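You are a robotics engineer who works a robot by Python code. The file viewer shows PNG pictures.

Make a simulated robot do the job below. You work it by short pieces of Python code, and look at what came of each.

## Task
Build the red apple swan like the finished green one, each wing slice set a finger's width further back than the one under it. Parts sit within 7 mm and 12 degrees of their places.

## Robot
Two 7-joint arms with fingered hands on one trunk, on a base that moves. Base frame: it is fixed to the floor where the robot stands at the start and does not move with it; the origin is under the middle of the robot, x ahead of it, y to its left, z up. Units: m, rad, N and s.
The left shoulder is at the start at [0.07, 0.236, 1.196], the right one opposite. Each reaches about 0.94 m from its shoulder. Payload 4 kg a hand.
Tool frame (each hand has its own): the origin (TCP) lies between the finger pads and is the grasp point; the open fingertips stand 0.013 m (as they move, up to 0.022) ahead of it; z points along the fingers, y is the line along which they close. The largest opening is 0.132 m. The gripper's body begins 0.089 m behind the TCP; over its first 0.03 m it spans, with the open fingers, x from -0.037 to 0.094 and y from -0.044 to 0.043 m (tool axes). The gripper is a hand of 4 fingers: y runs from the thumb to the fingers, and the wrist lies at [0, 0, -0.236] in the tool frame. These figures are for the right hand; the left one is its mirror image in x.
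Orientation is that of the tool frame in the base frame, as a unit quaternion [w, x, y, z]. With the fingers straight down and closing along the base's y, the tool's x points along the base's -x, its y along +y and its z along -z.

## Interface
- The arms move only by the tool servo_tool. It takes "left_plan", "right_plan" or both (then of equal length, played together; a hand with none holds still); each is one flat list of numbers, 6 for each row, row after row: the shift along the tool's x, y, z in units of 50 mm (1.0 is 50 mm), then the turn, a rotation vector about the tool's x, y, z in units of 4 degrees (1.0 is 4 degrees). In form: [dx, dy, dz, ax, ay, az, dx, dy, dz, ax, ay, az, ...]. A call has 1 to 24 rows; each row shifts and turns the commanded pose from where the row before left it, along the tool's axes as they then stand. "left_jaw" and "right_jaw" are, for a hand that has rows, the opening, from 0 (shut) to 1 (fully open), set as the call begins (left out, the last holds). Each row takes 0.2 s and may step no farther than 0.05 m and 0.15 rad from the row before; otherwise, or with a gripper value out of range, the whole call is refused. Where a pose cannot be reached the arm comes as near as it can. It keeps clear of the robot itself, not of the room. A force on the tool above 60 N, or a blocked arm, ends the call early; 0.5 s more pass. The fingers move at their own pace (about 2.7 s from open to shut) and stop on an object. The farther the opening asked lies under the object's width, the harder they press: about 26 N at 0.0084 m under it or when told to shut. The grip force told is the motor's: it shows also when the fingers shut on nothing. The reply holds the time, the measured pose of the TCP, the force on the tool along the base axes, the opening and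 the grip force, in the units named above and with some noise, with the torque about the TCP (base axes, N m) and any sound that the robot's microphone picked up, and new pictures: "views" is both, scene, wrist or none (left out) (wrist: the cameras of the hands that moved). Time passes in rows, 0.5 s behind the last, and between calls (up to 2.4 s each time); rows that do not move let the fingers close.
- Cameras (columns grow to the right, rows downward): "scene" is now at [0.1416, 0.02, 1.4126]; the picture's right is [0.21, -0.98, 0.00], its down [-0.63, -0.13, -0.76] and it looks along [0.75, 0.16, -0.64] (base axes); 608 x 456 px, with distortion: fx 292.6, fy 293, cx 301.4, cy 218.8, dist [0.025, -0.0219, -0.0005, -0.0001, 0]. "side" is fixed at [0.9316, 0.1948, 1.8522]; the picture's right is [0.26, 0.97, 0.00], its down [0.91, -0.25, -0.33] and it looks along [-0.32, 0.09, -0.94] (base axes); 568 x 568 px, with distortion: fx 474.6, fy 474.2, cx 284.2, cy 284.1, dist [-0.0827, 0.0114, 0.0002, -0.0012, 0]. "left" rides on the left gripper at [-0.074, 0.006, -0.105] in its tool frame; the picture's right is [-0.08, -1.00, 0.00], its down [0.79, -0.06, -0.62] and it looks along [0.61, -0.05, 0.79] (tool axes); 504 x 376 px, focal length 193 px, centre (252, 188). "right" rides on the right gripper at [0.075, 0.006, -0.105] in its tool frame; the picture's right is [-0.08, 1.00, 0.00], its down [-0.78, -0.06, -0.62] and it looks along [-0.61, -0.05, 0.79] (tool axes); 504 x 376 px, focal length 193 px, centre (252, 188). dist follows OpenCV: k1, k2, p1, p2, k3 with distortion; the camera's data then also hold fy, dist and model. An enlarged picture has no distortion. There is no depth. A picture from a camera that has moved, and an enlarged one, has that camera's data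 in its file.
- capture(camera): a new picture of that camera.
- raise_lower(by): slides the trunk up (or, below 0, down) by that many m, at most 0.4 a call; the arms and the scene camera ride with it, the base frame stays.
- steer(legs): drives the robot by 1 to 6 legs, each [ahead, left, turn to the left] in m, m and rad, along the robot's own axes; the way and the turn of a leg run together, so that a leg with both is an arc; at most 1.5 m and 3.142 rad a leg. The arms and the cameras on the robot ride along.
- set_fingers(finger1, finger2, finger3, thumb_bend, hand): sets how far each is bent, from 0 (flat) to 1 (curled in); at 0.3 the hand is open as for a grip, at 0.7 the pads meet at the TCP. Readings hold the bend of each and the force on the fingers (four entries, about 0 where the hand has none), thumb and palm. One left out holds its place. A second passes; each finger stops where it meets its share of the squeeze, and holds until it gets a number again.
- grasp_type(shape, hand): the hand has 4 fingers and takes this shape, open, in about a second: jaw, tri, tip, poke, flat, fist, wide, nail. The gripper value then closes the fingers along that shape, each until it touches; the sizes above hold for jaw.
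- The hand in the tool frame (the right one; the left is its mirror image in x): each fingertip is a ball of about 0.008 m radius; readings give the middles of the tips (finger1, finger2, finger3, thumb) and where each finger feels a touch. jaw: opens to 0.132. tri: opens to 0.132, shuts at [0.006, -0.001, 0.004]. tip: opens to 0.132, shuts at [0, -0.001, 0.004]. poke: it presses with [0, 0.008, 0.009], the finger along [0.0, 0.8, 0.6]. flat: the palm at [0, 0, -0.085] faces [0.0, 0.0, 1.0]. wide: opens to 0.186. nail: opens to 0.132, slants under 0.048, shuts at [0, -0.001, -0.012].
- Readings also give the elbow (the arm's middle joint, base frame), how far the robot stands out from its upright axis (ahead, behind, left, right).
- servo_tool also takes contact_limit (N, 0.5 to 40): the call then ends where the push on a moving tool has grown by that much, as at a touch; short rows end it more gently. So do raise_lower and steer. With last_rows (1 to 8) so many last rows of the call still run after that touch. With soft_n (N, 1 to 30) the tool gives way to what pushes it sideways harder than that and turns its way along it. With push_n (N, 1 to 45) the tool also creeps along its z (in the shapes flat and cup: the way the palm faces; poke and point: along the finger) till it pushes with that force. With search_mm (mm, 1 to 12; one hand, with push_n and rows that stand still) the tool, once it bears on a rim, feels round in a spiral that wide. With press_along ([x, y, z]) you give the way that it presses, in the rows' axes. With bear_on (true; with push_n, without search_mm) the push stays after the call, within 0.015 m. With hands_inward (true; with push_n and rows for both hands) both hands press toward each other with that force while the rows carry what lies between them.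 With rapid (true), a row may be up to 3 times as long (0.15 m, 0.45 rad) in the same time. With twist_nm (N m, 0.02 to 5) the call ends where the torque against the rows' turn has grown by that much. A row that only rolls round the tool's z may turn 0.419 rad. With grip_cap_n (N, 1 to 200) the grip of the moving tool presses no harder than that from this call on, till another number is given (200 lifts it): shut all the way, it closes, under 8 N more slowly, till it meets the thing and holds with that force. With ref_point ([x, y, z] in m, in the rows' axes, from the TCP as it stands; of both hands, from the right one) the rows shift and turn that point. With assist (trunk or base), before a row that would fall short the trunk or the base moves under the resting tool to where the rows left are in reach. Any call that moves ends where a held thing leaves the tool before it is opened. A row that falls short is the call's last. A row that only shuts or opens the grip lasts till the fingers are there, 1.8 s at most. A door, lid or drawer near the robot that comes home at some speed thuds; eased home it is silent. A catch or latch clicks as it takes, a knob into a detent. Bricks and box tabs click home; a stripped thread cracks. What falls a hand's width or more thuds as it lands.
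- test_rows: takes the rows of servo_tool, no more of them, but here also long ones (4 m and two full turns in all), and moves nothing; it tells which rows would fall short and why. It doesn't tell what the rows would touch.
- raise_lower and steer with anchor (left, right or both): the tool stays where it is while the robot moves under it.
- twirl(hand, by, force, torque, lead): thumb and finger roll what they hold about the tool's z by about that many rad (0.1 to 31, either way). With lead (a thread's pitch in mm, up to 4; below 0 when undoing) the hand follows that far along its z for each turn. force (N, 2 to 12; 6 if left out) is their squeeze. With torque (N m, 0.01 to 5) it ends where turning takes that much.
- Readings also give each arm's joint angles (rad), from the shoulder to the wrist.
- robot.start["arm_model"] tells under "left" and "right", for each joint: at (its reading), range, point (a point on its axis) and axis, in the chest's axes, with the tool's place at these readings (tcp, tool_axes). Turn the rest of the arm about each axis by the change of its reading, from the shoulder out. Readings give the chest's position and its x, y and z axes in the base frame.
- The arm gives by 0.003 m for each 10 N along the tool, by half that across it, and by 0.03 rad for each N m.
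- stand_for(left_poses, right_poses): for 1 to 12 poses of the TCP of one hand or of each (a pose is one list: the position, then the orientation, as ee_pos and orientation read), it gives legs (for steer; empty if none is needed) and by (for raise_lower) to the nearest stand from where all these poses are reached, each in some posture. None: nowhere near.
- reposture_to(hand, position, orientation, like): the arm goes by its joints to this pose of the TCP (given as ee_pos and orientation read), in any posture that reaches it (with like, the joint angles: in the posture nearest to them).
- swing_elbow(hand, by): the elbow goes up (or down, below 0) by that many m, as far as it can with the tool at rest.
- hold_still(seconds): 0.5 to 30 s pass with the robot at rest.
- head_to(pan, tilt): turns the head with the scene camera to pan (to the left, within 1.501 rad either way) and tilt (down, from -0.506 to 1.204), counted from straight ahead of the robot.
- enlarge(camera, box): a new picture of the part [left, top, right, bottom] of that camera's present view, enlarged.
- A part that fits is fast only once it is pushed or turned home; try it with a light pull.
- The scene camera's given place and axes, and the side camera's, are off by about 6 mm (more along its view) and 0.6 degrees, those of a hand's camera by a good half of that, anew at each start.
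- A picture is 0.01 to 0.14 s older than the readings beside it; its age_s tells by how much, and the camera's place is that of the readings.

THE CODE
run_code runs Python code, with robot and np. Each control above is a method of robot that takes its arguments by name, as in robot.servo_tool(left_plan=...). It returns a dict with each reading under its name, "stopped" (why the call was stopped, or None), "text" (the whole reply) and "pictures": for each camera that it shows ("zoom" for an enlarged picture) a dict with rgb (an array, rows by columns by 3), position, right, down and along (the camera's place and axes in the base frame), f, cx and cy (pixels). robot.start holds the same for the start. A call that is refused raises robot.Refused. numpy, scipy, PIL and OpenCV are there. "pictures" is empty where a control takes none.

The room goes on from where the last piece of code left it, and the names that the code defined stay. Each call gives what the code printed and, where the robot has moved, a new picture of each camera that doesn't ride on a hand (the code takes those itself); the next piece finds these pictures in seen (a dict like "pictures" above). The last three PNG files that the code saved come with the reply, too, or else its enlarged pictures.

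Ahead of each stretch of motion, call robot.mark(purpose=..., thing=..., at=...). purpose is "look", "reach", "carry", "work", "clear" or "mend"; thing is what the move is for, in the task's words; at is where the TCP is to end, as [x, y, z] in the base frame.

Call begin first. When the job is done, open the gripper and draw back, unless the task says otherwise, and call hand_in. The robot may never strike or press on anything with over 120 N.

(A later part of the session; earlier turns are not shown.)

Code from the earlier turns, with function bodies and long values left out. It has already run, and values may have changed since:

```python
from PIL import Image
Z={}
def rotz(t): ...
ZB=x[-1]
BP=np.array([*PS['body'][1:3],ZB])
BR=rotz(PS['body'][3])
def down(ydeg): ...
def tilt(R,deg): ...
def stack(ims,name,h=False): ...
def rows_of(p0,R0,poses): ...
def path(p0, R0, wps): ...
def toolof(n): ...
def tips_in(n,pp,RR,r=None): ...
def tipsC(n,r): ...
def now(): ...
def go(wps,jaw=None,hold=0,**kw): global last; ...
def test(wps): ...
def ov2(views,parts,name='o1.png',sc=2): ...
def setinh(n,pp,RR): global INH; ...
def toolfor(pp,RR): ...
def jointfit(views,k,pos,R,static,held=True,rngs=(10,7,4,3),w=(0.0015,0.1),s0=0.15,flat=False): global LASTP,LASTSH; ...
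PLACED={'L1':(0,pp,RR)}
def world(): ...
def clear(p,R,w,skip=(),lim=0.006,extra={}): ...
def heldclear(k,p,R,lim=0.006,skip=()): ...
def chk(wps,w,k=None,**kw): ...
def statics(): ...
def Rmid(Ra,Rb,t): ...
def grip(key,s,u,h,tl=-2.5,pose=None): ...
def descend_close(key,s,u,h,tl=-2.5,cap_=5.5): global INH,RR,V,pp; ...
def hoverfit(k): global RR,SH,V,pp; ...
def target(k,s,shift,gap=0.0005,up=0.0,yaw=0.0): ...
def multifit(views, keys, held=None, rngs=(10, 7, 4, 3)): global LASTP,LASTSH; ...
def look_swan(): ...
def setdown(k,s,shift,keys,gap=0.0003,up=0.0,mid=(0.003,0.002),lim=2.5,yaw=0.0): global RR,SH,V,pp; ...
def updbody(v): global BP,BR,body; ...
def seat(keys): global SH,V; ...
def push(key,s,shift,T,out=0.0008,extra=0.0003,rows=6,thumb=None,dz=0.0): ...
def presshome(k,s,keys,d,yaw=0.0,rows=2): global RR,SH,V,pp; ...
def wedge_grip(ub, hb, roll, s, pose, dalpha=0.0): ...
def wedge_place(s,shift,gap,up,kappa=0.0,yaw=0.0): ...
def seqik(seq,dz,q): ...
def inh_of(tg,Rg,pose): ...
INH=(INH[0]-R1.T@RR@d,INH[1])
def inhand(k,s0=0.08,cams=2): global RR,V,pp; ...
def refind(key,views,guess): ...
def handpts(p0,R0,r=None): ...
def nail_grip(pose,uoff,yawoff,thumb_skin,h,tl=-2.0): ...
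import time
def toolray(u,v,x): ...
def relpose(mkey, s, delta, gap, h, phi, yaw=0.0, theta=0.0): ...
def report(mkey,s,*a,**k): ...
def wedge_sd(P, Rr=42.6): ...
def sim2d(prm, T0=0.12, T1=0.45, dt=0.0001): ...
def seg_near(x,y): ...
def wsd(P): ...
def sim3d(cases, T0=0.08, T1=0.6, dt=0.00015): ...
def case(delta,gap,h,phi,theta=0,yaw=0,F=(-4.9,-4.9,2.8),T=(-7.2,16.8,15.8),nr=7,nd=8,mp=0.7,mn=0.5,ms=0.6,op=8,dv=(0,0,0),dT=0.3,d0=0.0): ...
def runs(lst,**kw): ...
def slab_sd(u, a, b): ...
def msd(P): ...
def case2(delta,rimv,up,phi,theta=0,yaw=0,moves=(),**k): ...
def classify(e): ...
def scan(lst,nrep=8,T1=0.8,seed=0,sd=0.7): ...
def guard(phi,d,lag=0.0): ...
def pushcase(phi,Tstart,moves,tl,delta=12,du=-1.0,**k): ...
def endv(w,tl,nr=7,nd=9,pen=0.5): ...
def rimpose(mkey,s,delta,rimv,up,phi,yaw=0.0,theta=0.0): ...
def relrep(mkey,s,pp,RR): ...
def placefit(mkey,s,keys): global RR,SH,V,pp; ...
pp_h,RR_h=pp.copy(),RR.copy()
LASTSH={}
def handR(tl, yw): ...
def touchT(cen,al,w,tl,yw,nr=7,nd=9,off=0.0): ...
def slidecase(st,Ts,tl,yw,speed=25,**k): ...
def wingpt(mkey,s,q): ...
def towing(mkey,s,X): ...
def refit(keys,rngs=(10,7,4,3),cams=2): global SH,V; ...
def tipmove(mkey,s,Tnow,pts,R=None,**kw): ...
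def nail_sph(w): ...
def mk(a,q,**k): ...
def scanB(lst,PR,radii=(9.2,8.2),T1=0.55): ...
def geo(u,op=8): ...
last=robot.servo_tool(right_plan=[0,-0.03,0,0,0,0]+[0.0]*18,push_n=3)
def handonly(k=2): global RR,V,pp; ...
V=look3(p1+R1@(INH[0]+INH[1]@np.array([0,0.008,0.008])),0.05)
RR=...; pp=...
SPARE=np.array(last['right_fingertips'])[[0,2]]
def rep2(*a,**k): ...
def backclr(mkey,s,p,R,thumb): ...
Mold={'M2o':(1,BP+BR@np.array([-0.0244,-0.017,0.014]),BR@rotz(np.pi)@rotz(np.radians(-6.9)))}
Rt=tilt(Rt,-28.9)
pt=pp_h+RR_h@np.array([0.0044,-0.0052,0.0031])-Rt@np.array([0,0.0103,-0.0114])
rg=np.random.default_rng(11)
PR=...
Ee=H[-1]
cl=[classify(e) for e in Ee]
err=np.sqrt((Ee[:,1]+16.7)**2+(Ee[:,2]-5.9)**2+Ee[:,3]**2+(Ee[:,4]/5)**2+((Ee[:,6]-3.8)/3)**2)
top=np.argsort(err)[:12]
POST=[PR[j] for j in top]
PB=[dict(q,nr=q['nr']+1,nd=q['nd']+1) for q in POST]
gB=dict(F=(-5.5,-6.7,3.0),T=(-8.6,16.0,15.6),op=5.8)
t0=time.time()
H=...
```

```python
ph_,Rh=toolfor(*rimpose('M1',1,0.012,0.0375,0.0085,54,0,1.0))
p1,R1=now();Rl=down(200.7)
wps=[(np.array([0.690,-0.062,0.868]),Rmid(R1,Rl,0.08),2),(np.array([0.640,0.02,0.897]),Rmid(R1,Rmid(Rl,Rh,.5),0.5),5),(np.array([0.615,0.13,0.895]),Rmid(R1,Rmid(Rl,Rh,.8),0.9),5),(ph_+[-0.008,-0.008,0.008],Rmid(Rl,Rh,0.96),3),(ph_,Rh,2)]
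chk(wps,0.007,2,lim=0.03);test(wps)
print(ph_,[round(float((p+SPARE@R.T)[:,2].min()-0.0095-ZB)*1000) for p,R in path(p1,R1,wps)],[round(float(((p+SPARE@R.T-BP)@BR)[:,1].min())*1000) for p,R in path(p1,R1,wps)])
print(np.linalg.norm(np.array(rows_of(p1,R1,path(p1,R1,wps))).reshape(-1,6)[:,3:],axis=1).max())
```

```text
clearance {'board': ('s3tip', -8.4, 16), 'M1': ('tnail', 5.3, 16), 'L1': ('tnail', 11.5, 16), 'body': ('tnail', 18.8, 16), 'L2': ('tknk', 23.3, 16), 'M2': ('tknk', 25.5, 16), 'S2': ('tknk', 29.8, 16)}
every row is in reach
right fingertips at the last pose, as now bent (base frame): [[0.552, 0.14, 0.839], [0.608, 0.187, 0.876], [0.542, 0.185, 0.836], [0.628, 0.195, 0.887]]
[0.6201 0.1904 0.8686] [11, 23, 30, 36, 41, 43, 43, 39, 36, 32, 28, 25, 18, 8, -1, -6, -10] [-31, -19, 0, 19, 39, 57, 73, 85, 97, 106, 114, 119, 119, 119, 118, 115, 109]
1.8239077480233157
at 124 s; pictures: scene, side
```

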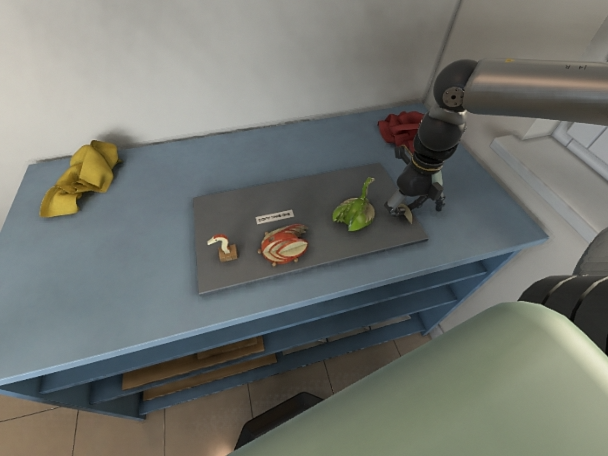

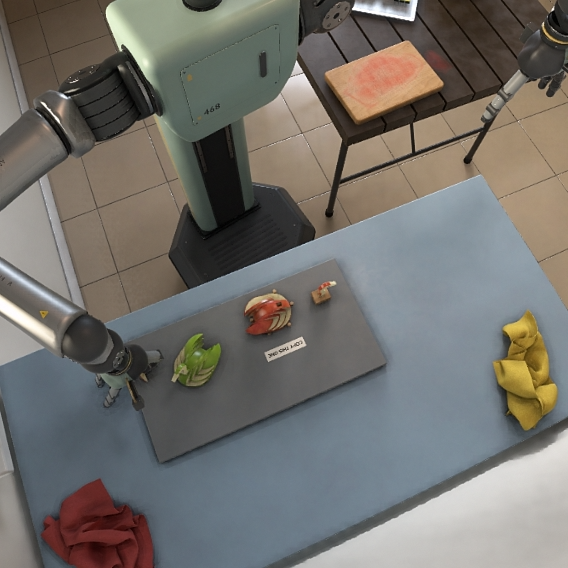

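```python
robot.mark(purpose='carry',thing='last small red wing slice',at=[float(x) for x in ph_.round(3)])
go(wps);print(last['right_fingertips'])
SH=np.zeros(3)
placefit('M1',1,['M1','S2'])
```

```text
t 128.1 stop None p [0.6203 0.1901 0.8682] yaw 201.2 z [ 0.3791  0.039  -0.9245] F [-0.7, 0.8, 0.4] w 0.0058 gf 4.6
  tips [-0.0012, 0.0092, -0.0109] [-0.0002, -0.0153, -0.0128] ff [0.1, 3.3, 0.0, 0.0, 4.2, 0.0] q [1.965, 0.564, -2.138, 2.443, -1.264, -0.398, 0.208]
   ["right joints allow a turn about the tool's z of: [2.793, -3.142]"] ['right_touch: [-, [-0.0017, 0.0027, -0.0069], -, [-0.0004, -0.0077, -0.0072]]']
  err mm [ 0.3 -0.6  0.7] deg [-0.13  0.22  0.07]
[[0.0233, 0.0866, 0.0], [-0.0012, 0.0092, -0.0109], [-0.0234, 0.0818, 0.0011], [-0.0002, -0.0153, -0.0128]]
  n 483 median px 0.14 inl 1.0
   M1 [-22.5  16.7  14. ] turn [0.  0.  5.8]
   S2 [-38.1 -19.2  19. ] turn [ 0.   0.  -0.4]
   held [-36.4  26.1  44.7] turn [-55.5  -2.1   5.9]
  tips [[-7.0, 14.6, 15.0], [-5.6, -6.8, 3.0]] SH [ 1.  -0.2  0.9]
  rel M1 delta 12.9 gap 5.7 h 25.7 roll 55.5 pitch 0.9 yaw 0.1 rim v 35.7 up 9.6
   {'board': ('s3tip', np.float64(-6.4))}
at 128 s; pictures: scene, side, o1.png
```

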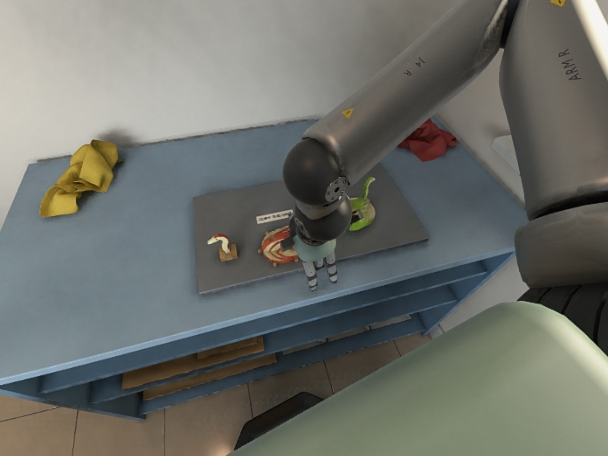

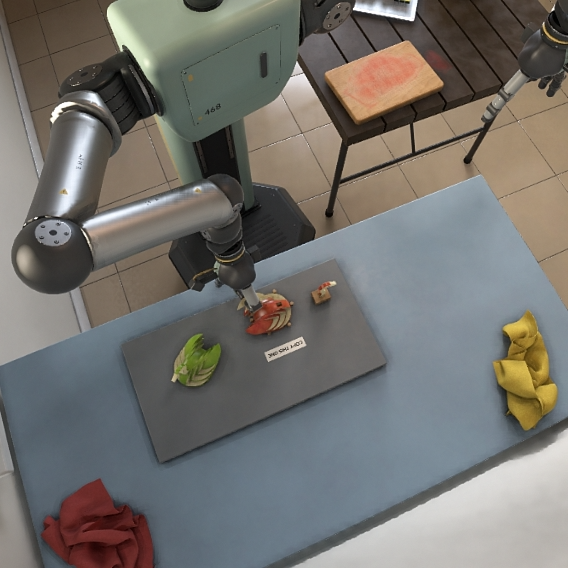

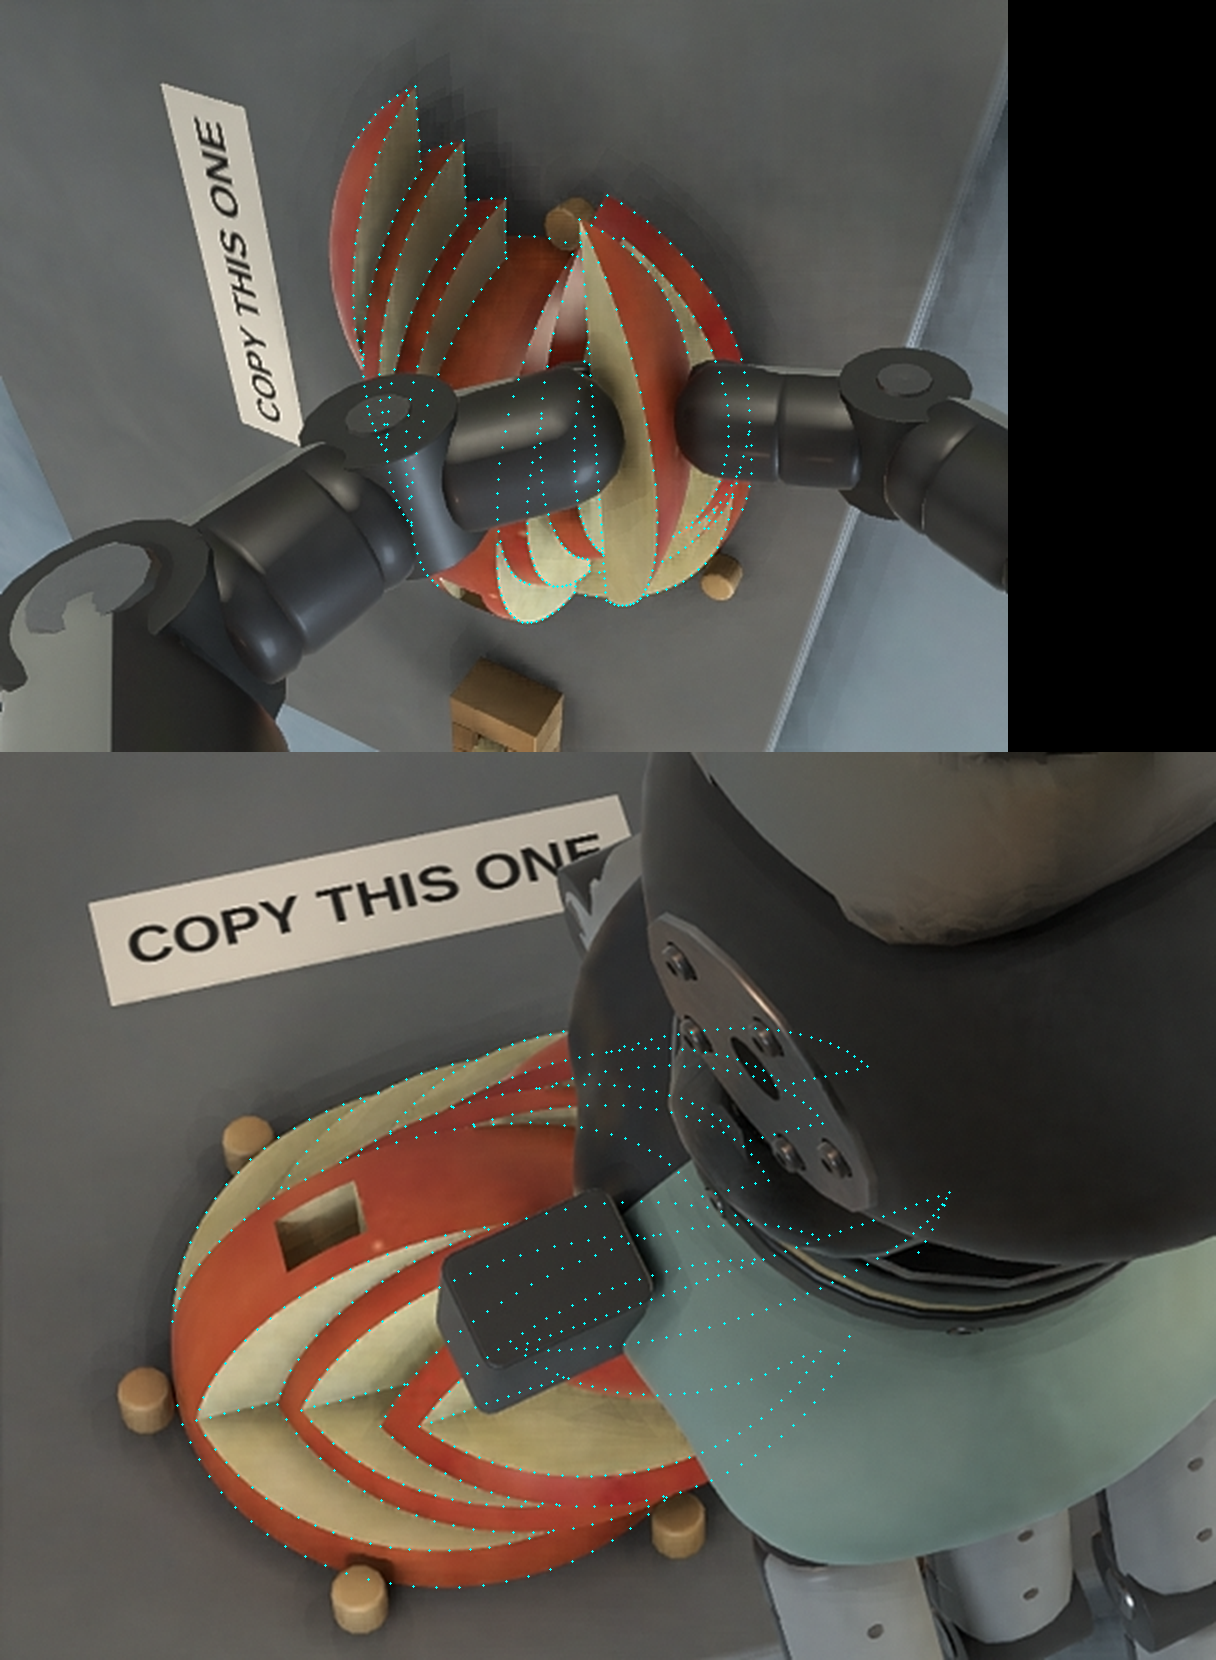

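```python
def placefit(mkey,s,keys,cams=(0,1,2)):
    global V,pp,RR,SH
    V=look_swan();V=[V[i] for i in cams];p1,R1=toolof(V[0])
    pp,RR=multifit(V,keys,(2,p1+SH+R1@INH[0],R1@INH[1]));ov2([V[0],V[-1]],LASTP);SH=LASTSH[V[0]];setinh(V[0],pp-SH,RR)
    print('  tips',tips_in(V[0],pp-SH,RR).round(1).tolist(),'SH',(SH*1000).round(1));relrep(mkey,s,pp,RR);print('  ',backclr(mkey,s,p1+SH,R1,True),'spare',((p1+SH+SPARE@R1.T-BP)@BR*1000).round(1).tolist())
placefit('M1',1,['M1'])
pf,Rf=toolfor(*rimpose('M1',1,0.011,0.034,0.0032,55.3,0,1.0));pf=pf-SH
robot.mark(purpose='carry',thing='last small red wing slice',at=[float(x) for x in pf.round(3)])
go([(pf,Rf,3)],contact_limit=2)
placefit('M1',1,['M1'])
```

```text
n 921 median px 0.19 inl 1.0
   M1 [-22.5  16.7  14. ] turn [0.  0.  5.7]
   held [-36.   25.8  44.2] turn [-55.3  -2.7   6.1]
  tips [[-7.3, 14.5, 15.6], [-5.9, -7.0, 3.7]] SH [ 1.  -0.2  0.9]
  rel M1 delta 12.5 gap 5.4 h 25.2 roll 55.3 pitch 0.4 yaw 0.7 rim v 35.4 up 9.2
   [(8.5, 6.2), (8.3, 5.9), (8.1, 5.7)] spare [[-85.1, 107.8, 4.9], [-38.4, 111.2, 1.3]]
t 129.0 stop None p [0.6213 0.1906 0.8632] yaw 200.9 z [ 0.3854  0.0258 -0.9224] F [-0.3, 0.9, 0.6] w 0.0058 gf 4.8
  tips [-0.0012, 0.0092, -0.0109] [-0.0002, -0.0153, -0.0128] ff [0.0, 3.3, 0.1, 0.1, 4.1, 0.1] q [1.948, 0.536, -2.147, 2.426, -1.272, -0.41, 0.229]
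   ["right joints allow a turn about the tool's z of: [2.793, -3.142]"] ['right_touch: [-, [-0.0009, 0.0027, -0.0065], -, [-0.0009, -0.0079, -0.0066]]']
  err mm [1.6 0.1 1.3] deg [ 0.11 -0.25  0.05]
  n 856 median px 0.25 inl 0.99
   M1 [-22.6  16.7  14. ] turn [0.  0.  5.7]
   held [-34.9  23.9  38.1] turn [-55.9  -2.1   5.5]
  tips [[-7.5, 14.5, 15.7], [-6.0, -6.9, 3.7]] SH [ 0.  -0.9 -0.7]
  rel M1 delta 11.5 gap 3.4 h 19.1 roll 55.9 pitch 0.7 yaw -0.1 rim v 33.3 up 3.0
   [(2.2, 0.1), (2.0, -0.4), (1.8, -0.6)] spare [[-83.6, 106.3, -1.3], [-36.9, 109.1, -5.4]]
at 129 s; pictures: scene, side, o1.png
```

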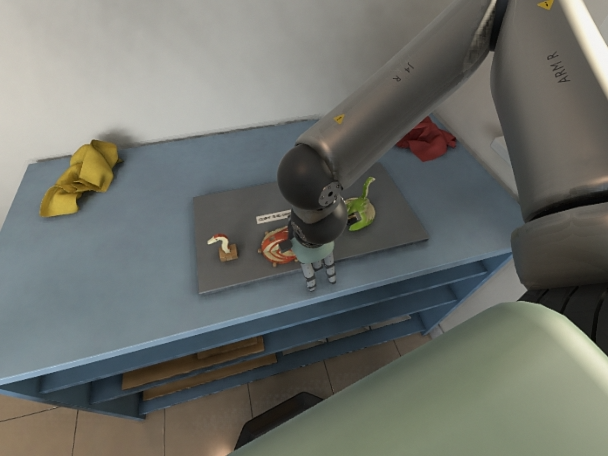

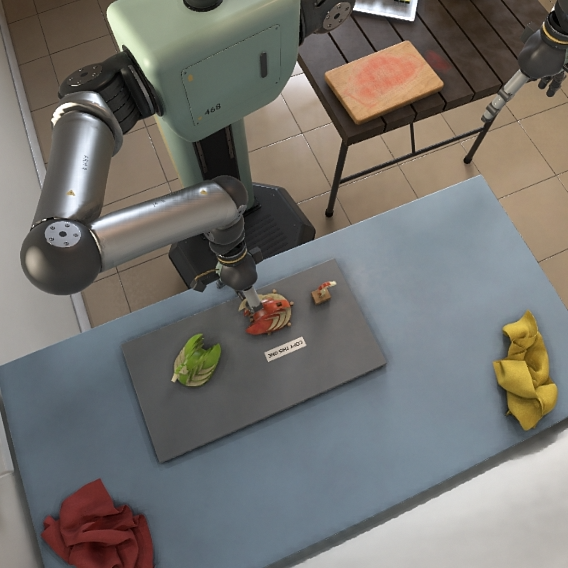

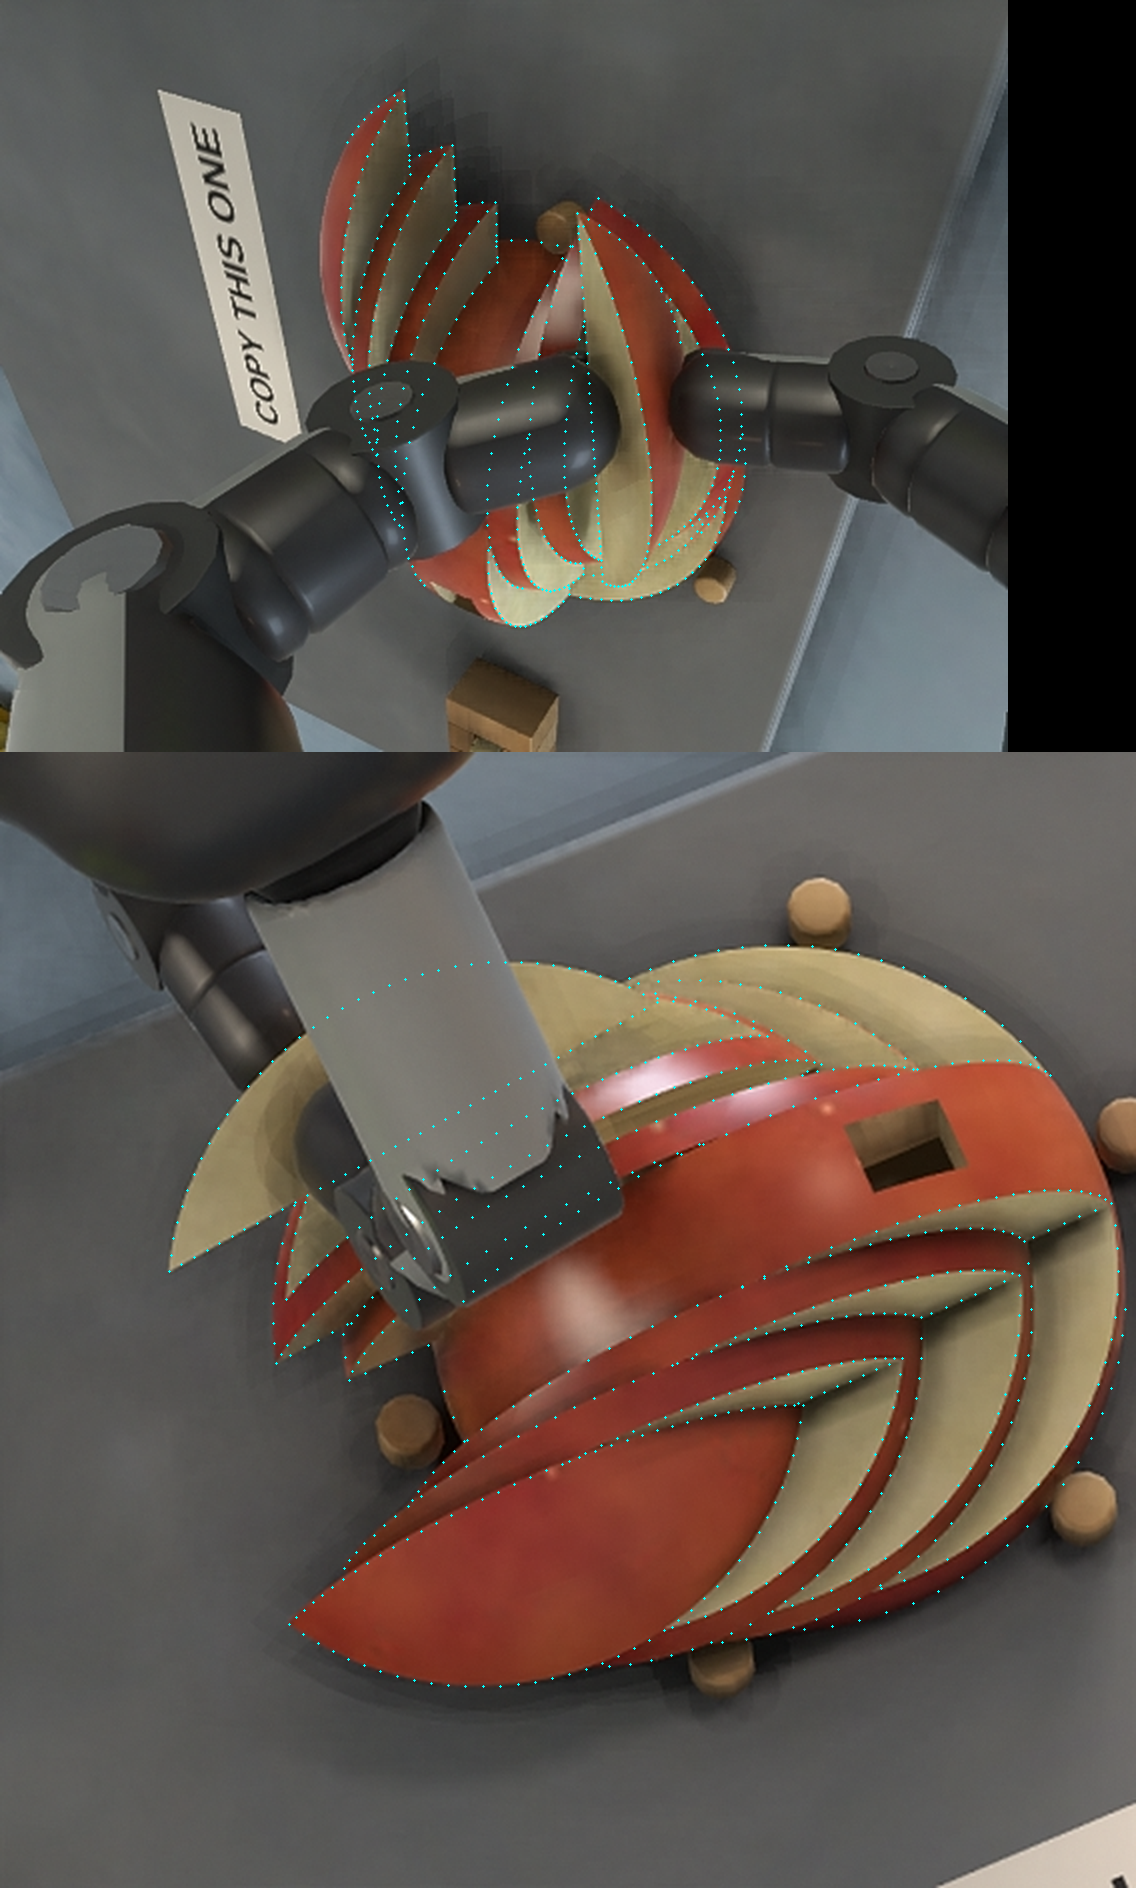

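```python
pp_h,RR_h=pp.copy(),RR.copy()
go([],jaw=0.018/0.132,hold=2)
V=look_swan()
stack([Image.fromarray(Z[v]['rgb']).resize((Z[v]['rgb'].shape[1]*2,Z[v]['rgb'].shape[0]*2),Image.LANCZOS) for v in (V[0],V[2])],'o2.png')
```

```text
t 130.6 stop None p [0.621  0.1906 0.8634] yaw 201.0 z [ 0.3853  0.0263 -0.9224] F [-0.2, 0.1, 0.3] w 0.0176 gf 0.0
  tips [-0.0005, 0.0169, -0.011] [-0.0006, -0.019, -0.0123] ff [0.0, 0.1, 0.0, 0.0, 0.1, 0.0] q [1.948, 0.536, -2.145, 2.428, -1.272, -0.41, 0.229]
   ["right joints allow a turn about the tool's z of: [2.793, -3.142]"] []
at 131 s; pictures: scene, side, o2.png
```

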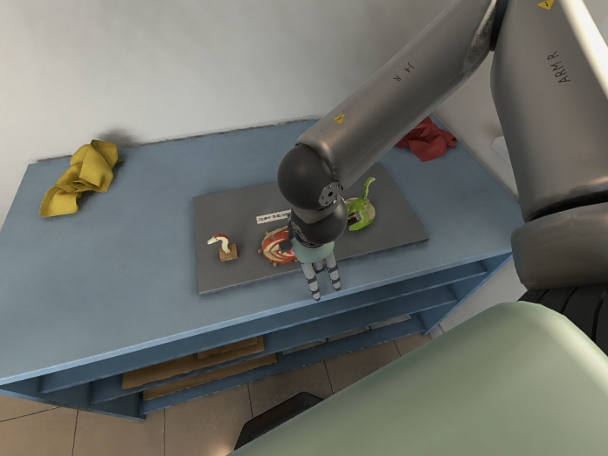

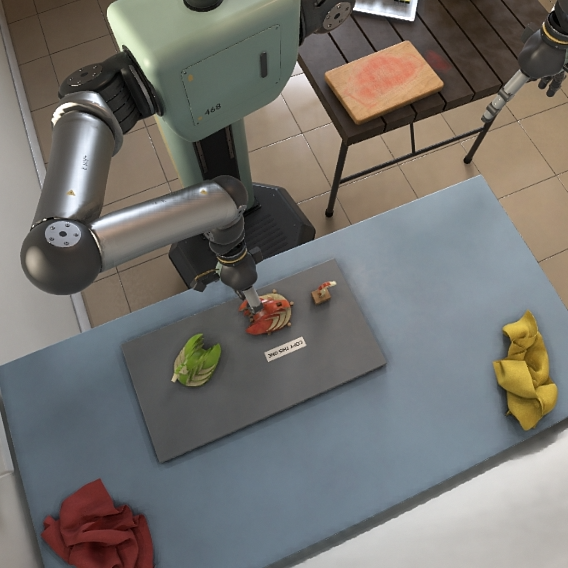

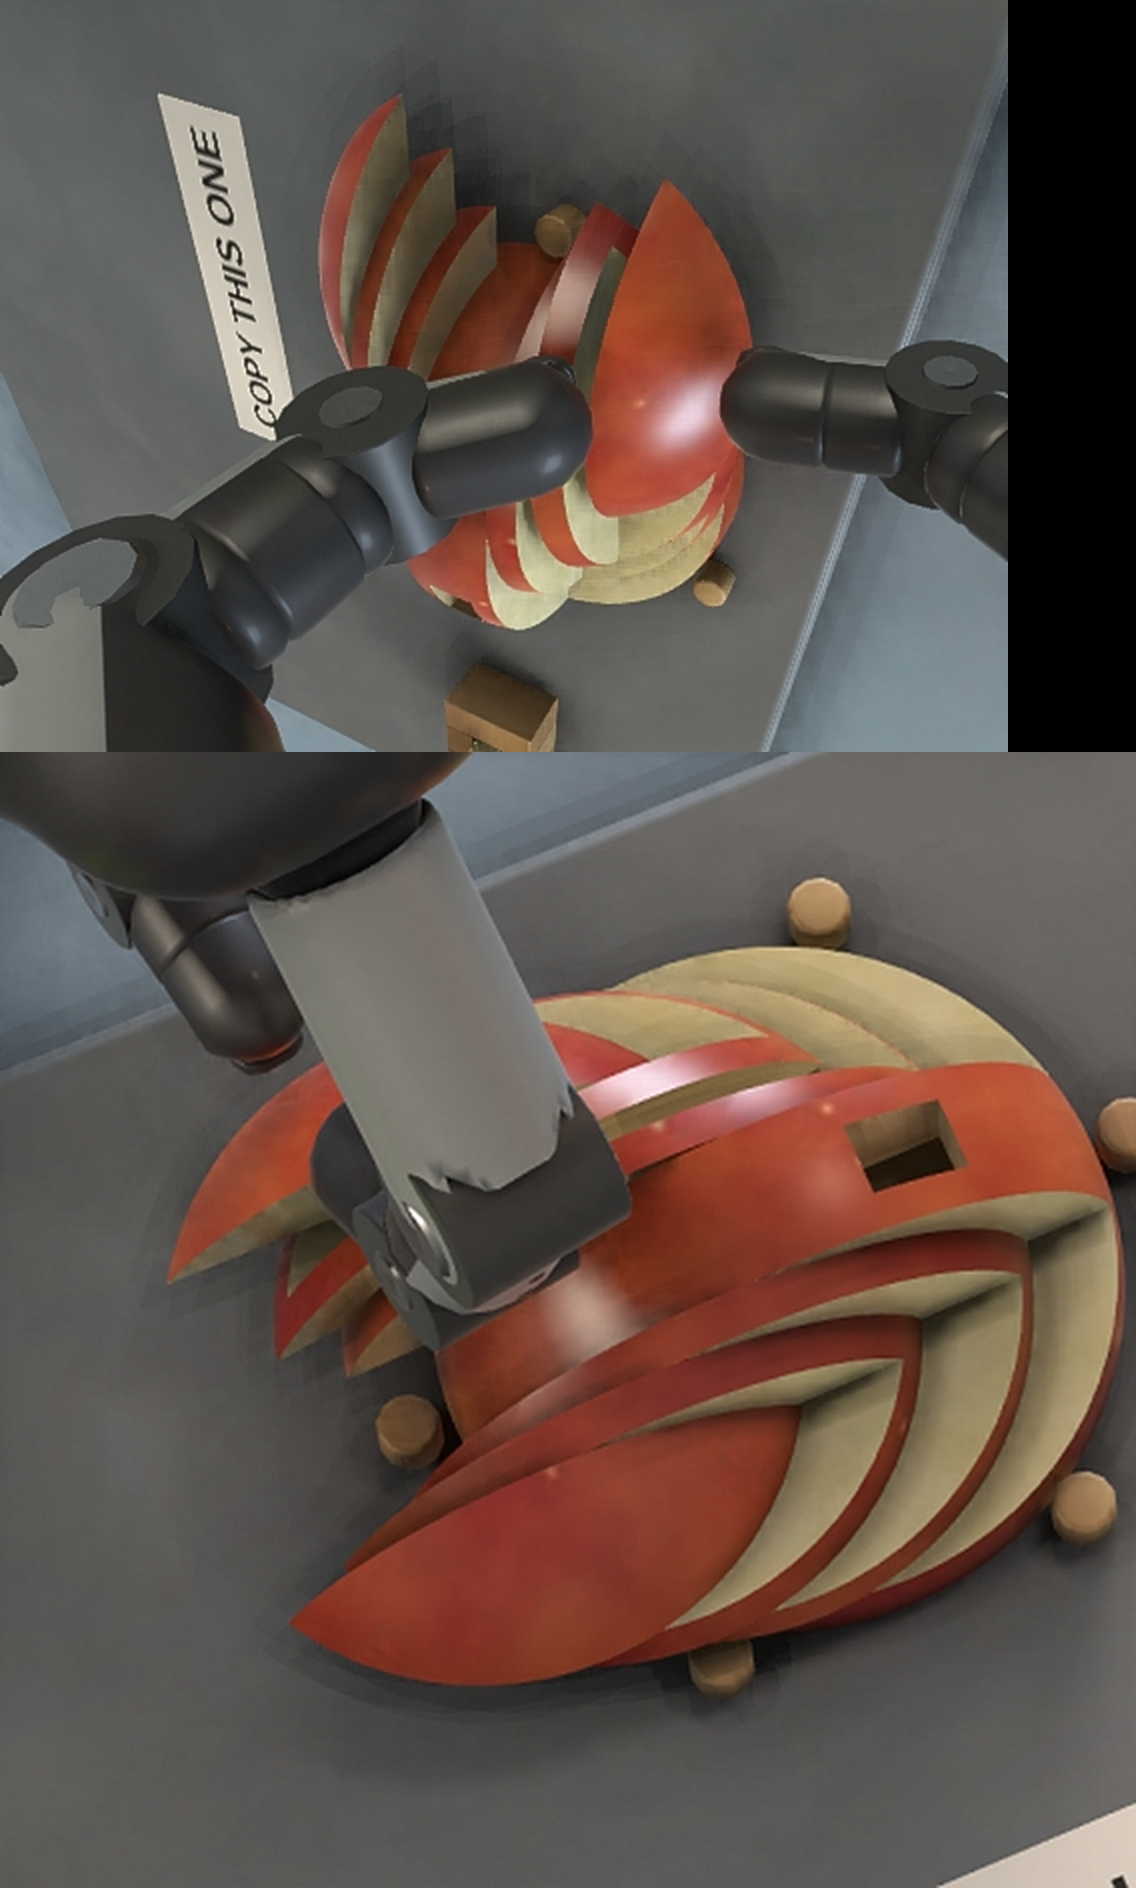

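```python
PLACED['S1']=(2,*relpose('M1',1,0.013,0.003,0,0,-3))
multifit(V,['S1','M1','L1'],rngs=(14,10,7,4,3));ov2([V[0],V[2]],LASTP);SH=LASTSH[V[0]]
relrep('M1',1,*PLACED['S1'][1:]);T=tipsC(V[0],last)[[1,3]]+SH
print('tips',((T-BP)@BR*1000).round(1).tolist(),[towing('M1',1,t).round(1) for t in T])
s1=PLACED.pop('S1');a,b=jointfit(V,2,s1[1],s1[2],statics(),held=False);PLACED['S1']=s1
p1,R1=toolof(V[0]);print(clear(p1+SH,R1,0.017,lim=0.01));print(last['right_fingertips'])
```

```text
n 872 median px 0.22 inl 1.0
   S1 [-35.5  25.2  19. ] turn [ 0.   0.  -1.3]
   M1 [-22.4  16.7  14. ] turn [0.  0.  5.4]
   L1 [-12.1   9.2   9.1] turn [-0.1 -0.   0.4]
  rel M1 delta 12.3 gap 4.8 h 0.0 roll -0.0 pitch -0.0 yaw -6.8 rim v 43.1 up 0.0
tips [[-46.6, 51.4, 32.4], [-39.6, 19.3, 46.9]] [array([-20.8,  50.9,  32.4]), array([-16.9,  18.3,  46.9])]
  n 872 median px 0.22 inl 1.0
  squeeze 0.15 views [ 0.  -1.  -0.7  0.6 -0.9  1.1  0.3 -0.2  0.4] 
  in body frame [-35.5  25.2  19.1] turn [ 0.2 -0.1 -1.4]
{'L1': ('tnail', np.float64(4.7)), 'M1': ('tnail', np.float64(-0.1)), 'S1': ('fnail', np.float64(1.4)), 'board': ('s3tip', np.float64(-13.0))}
[[0.0234, 0.1021, -0.01], [-0.0005, 0.0169, -0.011], [-0.0229, 0.1023, -0.0114], [-0.0006, -0.019, -0.0123]]
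at 131 s; pictures: o1.png
```

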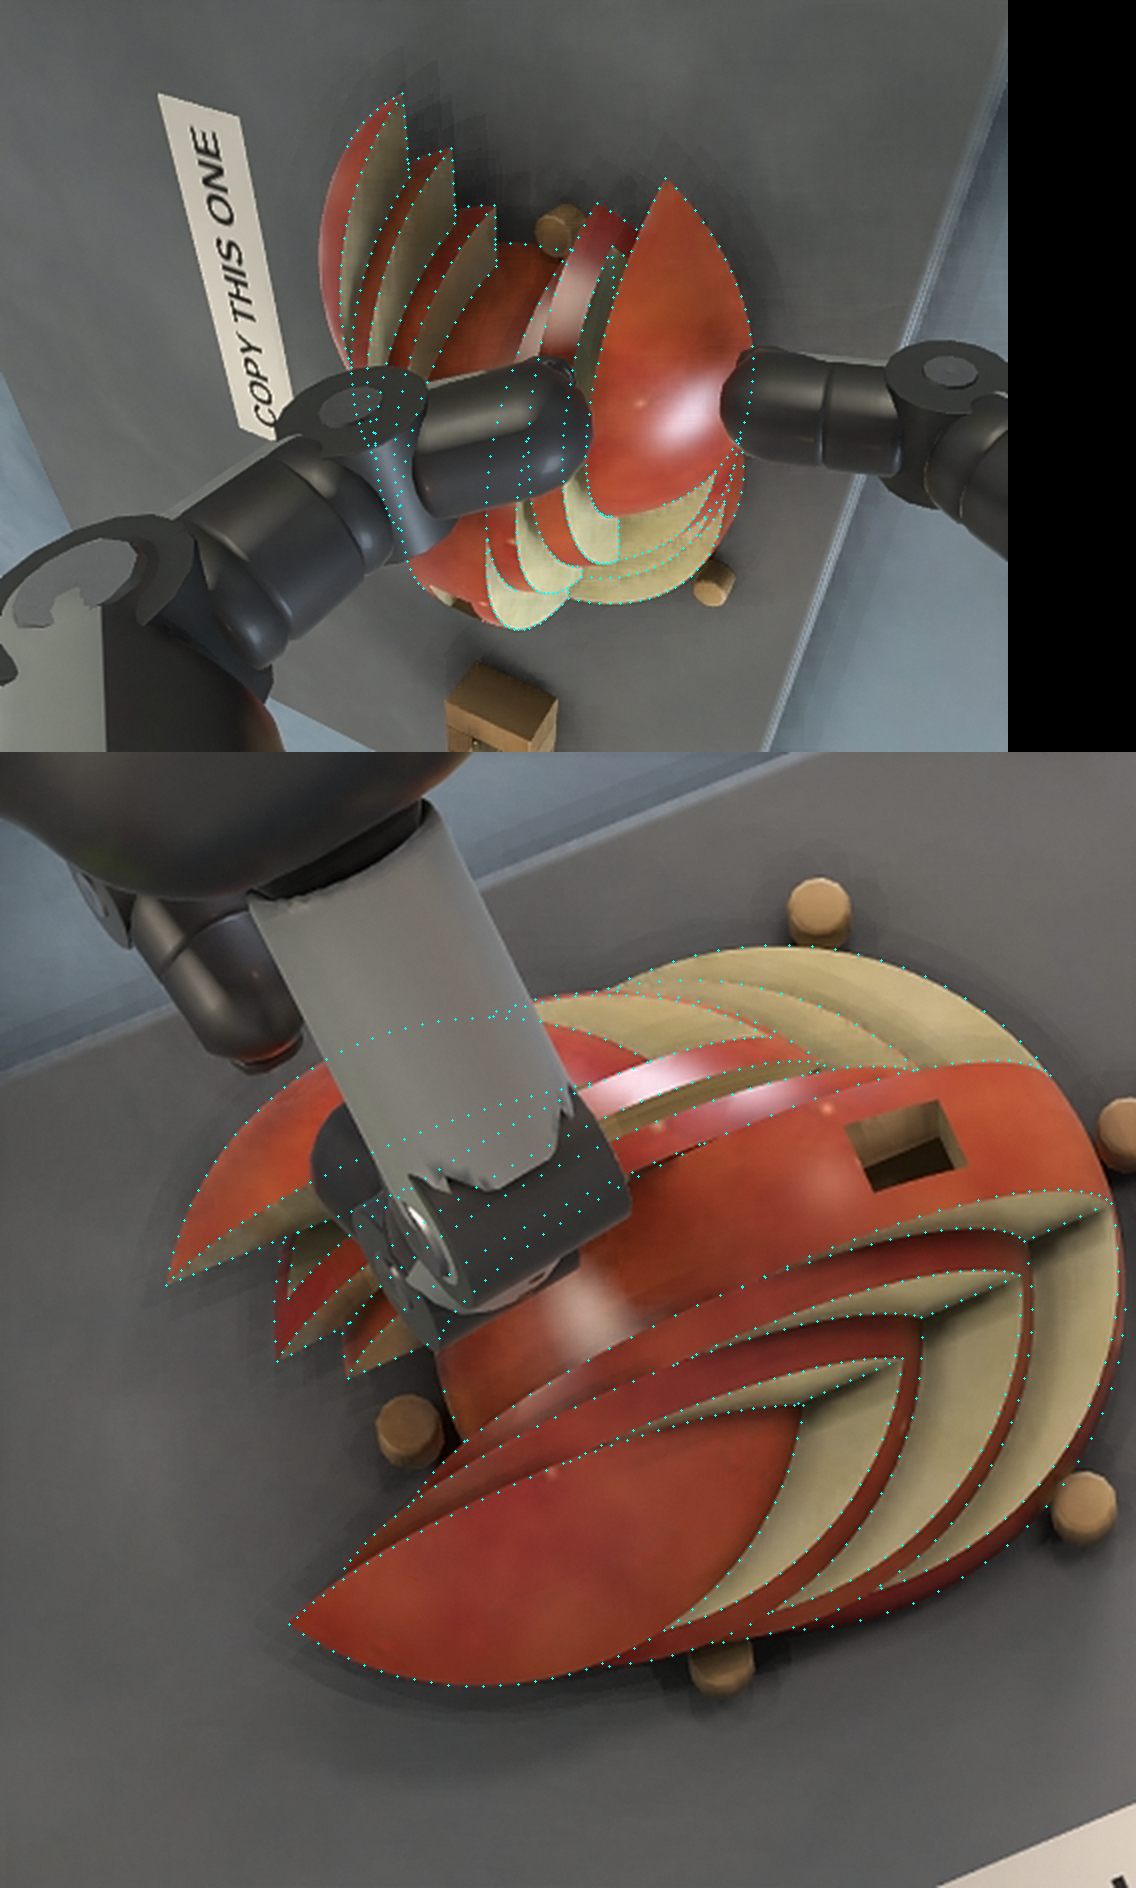

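```python
p1,R1=toolof(V[0]);p1=p1+SH
Rp=tilt(down(187.5),25.5);print(Rp[:,1],R1[:,1])
F37=np.array([0,0.0262,-0.011])
def fpose(q,R=Rp): return BP+BR@np.array(q)/1000-R@F37
W_=[(p1+[0,0,0.0035]+BR@[0,0.0005,0],R1,1),(fpose((-38,54,34.5)),Rmid(R1,Rp,0.8),2),(fpose((-35.3,50.5,32.3)),Rp,2),(fpose((-35.3,41.5,32.3)),Rp,3)]
for i,(p_,R_) in enumerate(path(p1,R1,W_)):
    w=min(0.037,0.018+0.0098*max(0,i-0.2));c=clear(p_,R_,w,lim=0.008);c.pop('board',None);S_=p_+np.array(last['right_fingertips'])[[0,2]]@R_.T
    print(i,round(w*1000),{k:(v[0],float(v[1])) for k,v in c.items()},'table gap',round((S_[:,2].min()-ZB)*1000-9.5+19,1))
```

```text
[-0.8949 -0.1178 -0.4305] [-0.8676 -0.3302 -0.3718]
0 18 {'L1': ('tnail', 7.4), 'M1': ('tnail', 3.0), 'S1': ('tnail', 3.1)} table gap 11.7
1 26 {'L1': ('tnail', 7.9), 'M1': ('tnail', 4.2), 'S1': ('fnail', 5.8)} table gap 12.4
2 36 {'S1': ('fnail', 5.5)} table gap 12.0
3 37 {'S1': ('fnail', 3.7)} table gap 10.1
4 37 {'S1': ('fnail', 1.6)} table gap 8.2
5 37 {'M1': ('fnail', 6.7), 'S1': ('fnail', -0.2)} table gap 8.2
6 37 {'M1': ('fnail', 5.4), 'S1': ('fnail', -0.3)} table gap 8.2
7 37 {'L2': ('tnail', 7.5), 'M1': ('fnail', 5.2), 'M2': ('tnail', 7.2), 'S1': ('ftip', -2.6)} table gap 8.2
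at 131 s; pictures: none, as the robot has not moved
```

```python
W_=W_[:3]+[(fpose((-35.3,44.3,32.3)),Rp,3)]
pn,Rn=now();off=pn-p1
wps=[(p_-SH,R_,n) for p_,R_,n in W_]
robot.mark(purpose='work',thing='red wing slices on the near side',at=[float(x) for x in fpose((-35.3,41.5,32.3)).round(3)])
go(wps,jaw=0.28)
PLACED['S1']=(2,*target(2,1,0.0355,0.003,0,-1.5));PLACED['M1']=(1,*target(1,1,0.0224,0.0018,0,3.5))
T=refit(['S1','M1','L1'],rngs=(14,10,7,4,3),cams=3);relrep('M1',1,*PLACED['S1'][1:])
```

```text
t 132.5 stop None p [0.6355 0.2036 0.87  ] yaw 187.4 z [ 0.4225  0.055  -0.9047] F [0.2, 0.2, 0.2] w 0.035 gf 0.0
  tips [0.0004, 0.0257, -0.0099] [0.0007, -0.0293, -0.0125] ff [0.1, 0.0, 0.1, 0.1, 0.0, 0.0] q [1.948, 0.531, -2.143, 2.405, -1.262, -0.454, 0.431]
   ["right joints allow a turn about the tool's z of: [2.618, -3.491]"] []
  err mm [-0.4  1.2 -1.3] deg [ 0.03  0.2  -0.07]
  n 886 median px 0.22 inl 0.99
   S1 [-35.1  22.8  19. ] turn [0.  0.  1.4]
   M1 [-22.3  16.6  14. ] turn [0.  0.  5.4]
   L1 [-12.2   9.2   9.1] turn [-0.1 -0.   0.4]
  tips [[-34.2, 43.4, 32.1], [-35.9, -5.2, 58.0]]
  rel M1 delta 12.1 gap 2.3 h 0.0 roll -0.0 pitch -0.0 yaw -4.0 rim v 40.8 up 0.0
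at 133 s; pictures: scene, side, o1.png
```

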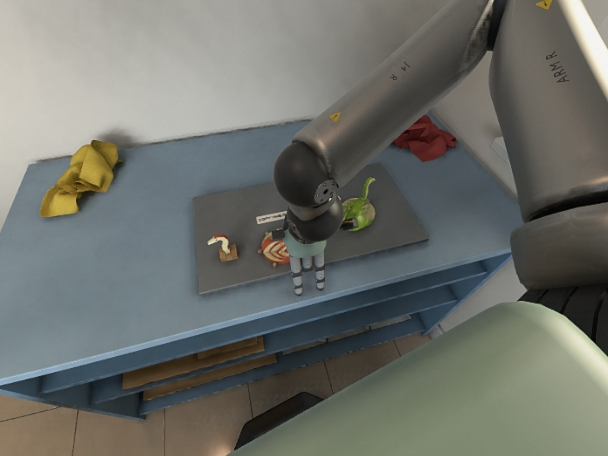

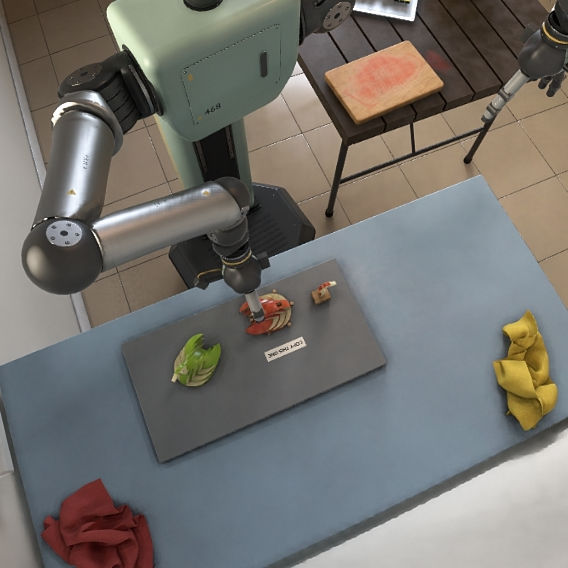

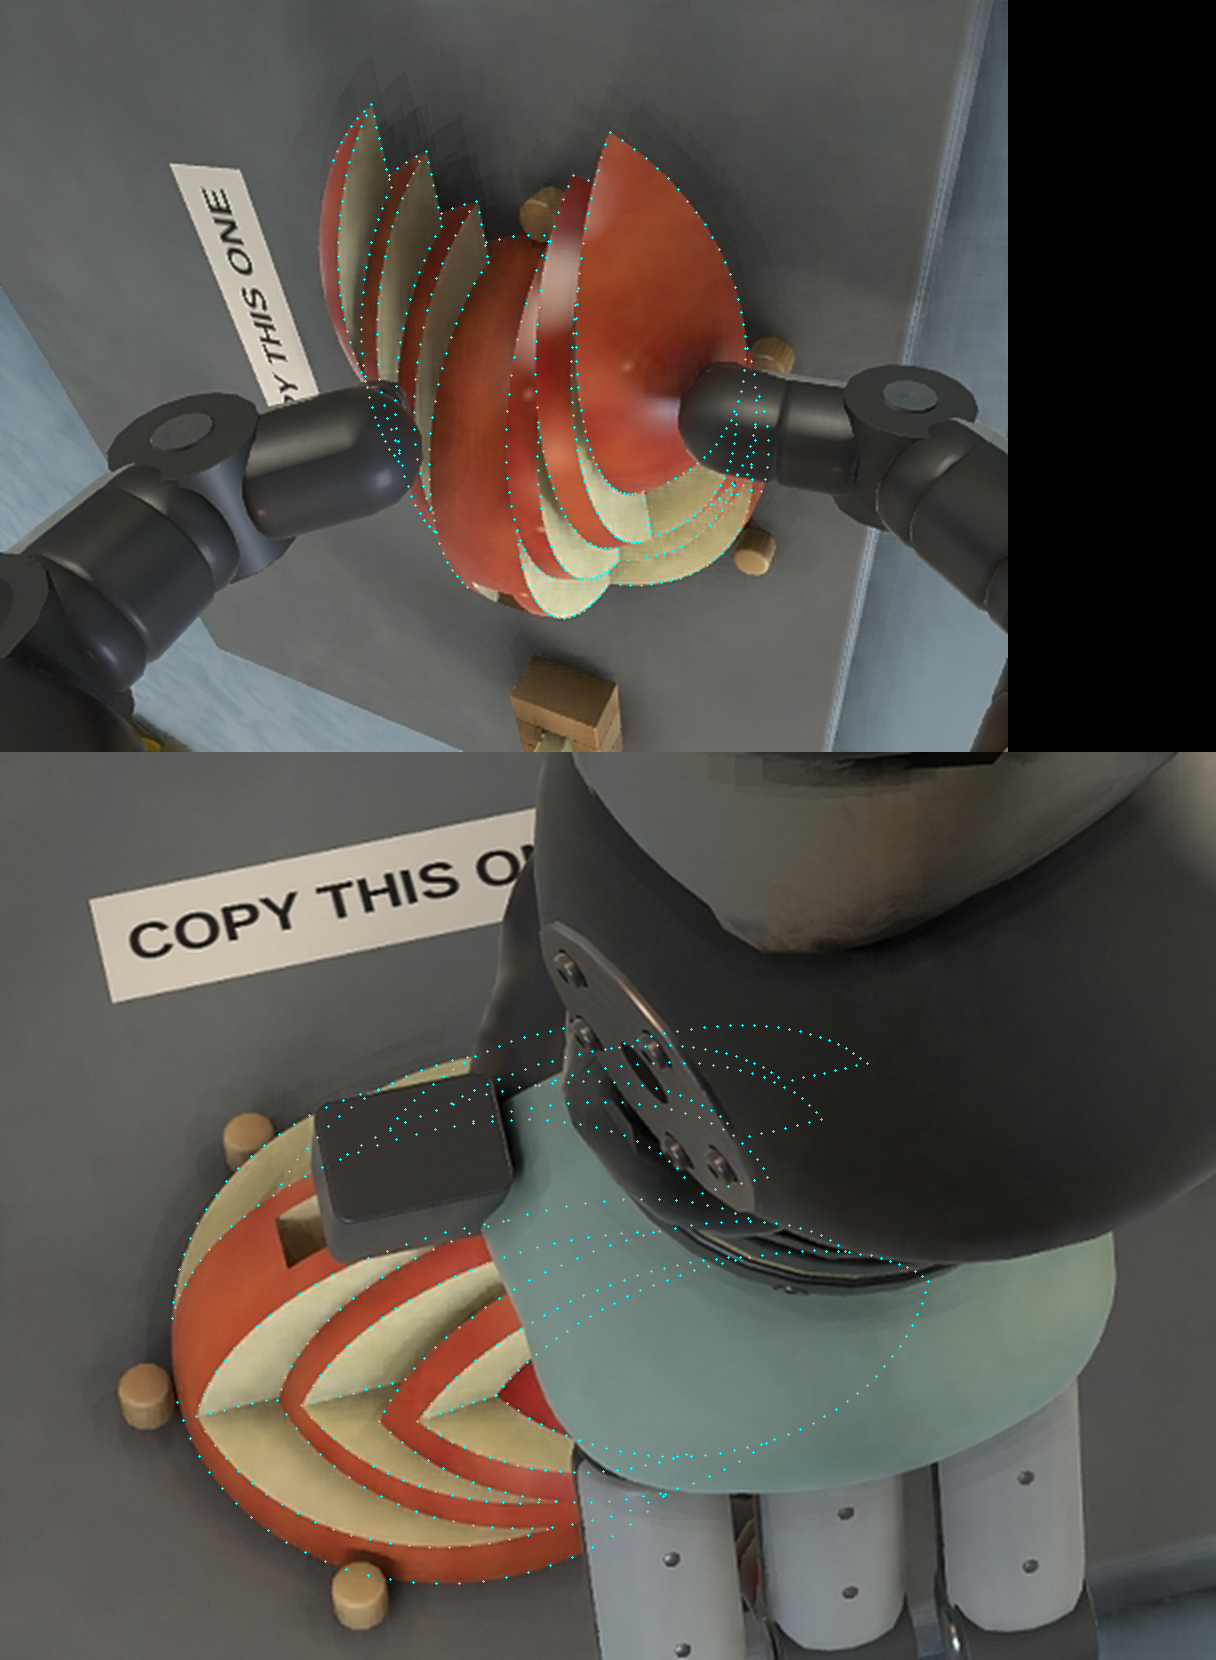

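```python
p1,R1=now();go([(p1+BR@np.array([0.0006,-0.0041,0]),R1,3)],hold=1)
PLACED['S1']=(2,*target(2,1,0.0352,0.0004,0,1));PLACED['M1']=(1,*target(1,1,0.0226,0.0005,0,1))
T=refit(['S1','M1','L1'],rngs=(14,10,7,4,3),cams=3);relrep('M1',1,*PLACED['S1'][1:]);ov2([V[0],V[2]],LASTP)
```

```text
t 133.6 stop None p [0.6389 0.2055 0.8679] yaw 187.4 z [ 0.4225  0.055  -0.9047] F [0.3, -0.8, 1.4] w 0.0372 gf 0.0
  tips [0.0002, 0.0269, -0.0111] [0.0007, -0.0293, -0.0125] ff [0.0, 1.2, 0.1, 0.0, 0.0, 0.0] q [1.943, 0.536, -2.143, 2.389, -1.255, -0.454, 0.408]
   ["right joints allow a turn about the tool's z of: [2.618, -3.491]"] ['right_touch: [-, [-0.0023, 0.0212, -0.0031], -, -]']
  err mm [-0.2  0.  -0.6] deg [ 0.   -0.05 -0.08]
  n 825 median px 0.25 inl 1.0
   S1 [-34.9  18.7  19. ] turn [ 0.   0.  -0.4]
   M1 [-23.2  13.9  14. ] turn [0.  0.  0.1]
   L1 [-12.2   8.9   9.1] turn [-0.1 -0.   0. ]
  tips [[-32.9, 40.6, 31.3], [-34.9, -9.6, 56.7]]
  rel M1 delta 11.6 gap -0.1 h 0.0 roll -0.0 pitch -0.0 yaw -0.6 rim v 38.3 up 0.0
at 134 s; pictures: scene, side, o1.png
```

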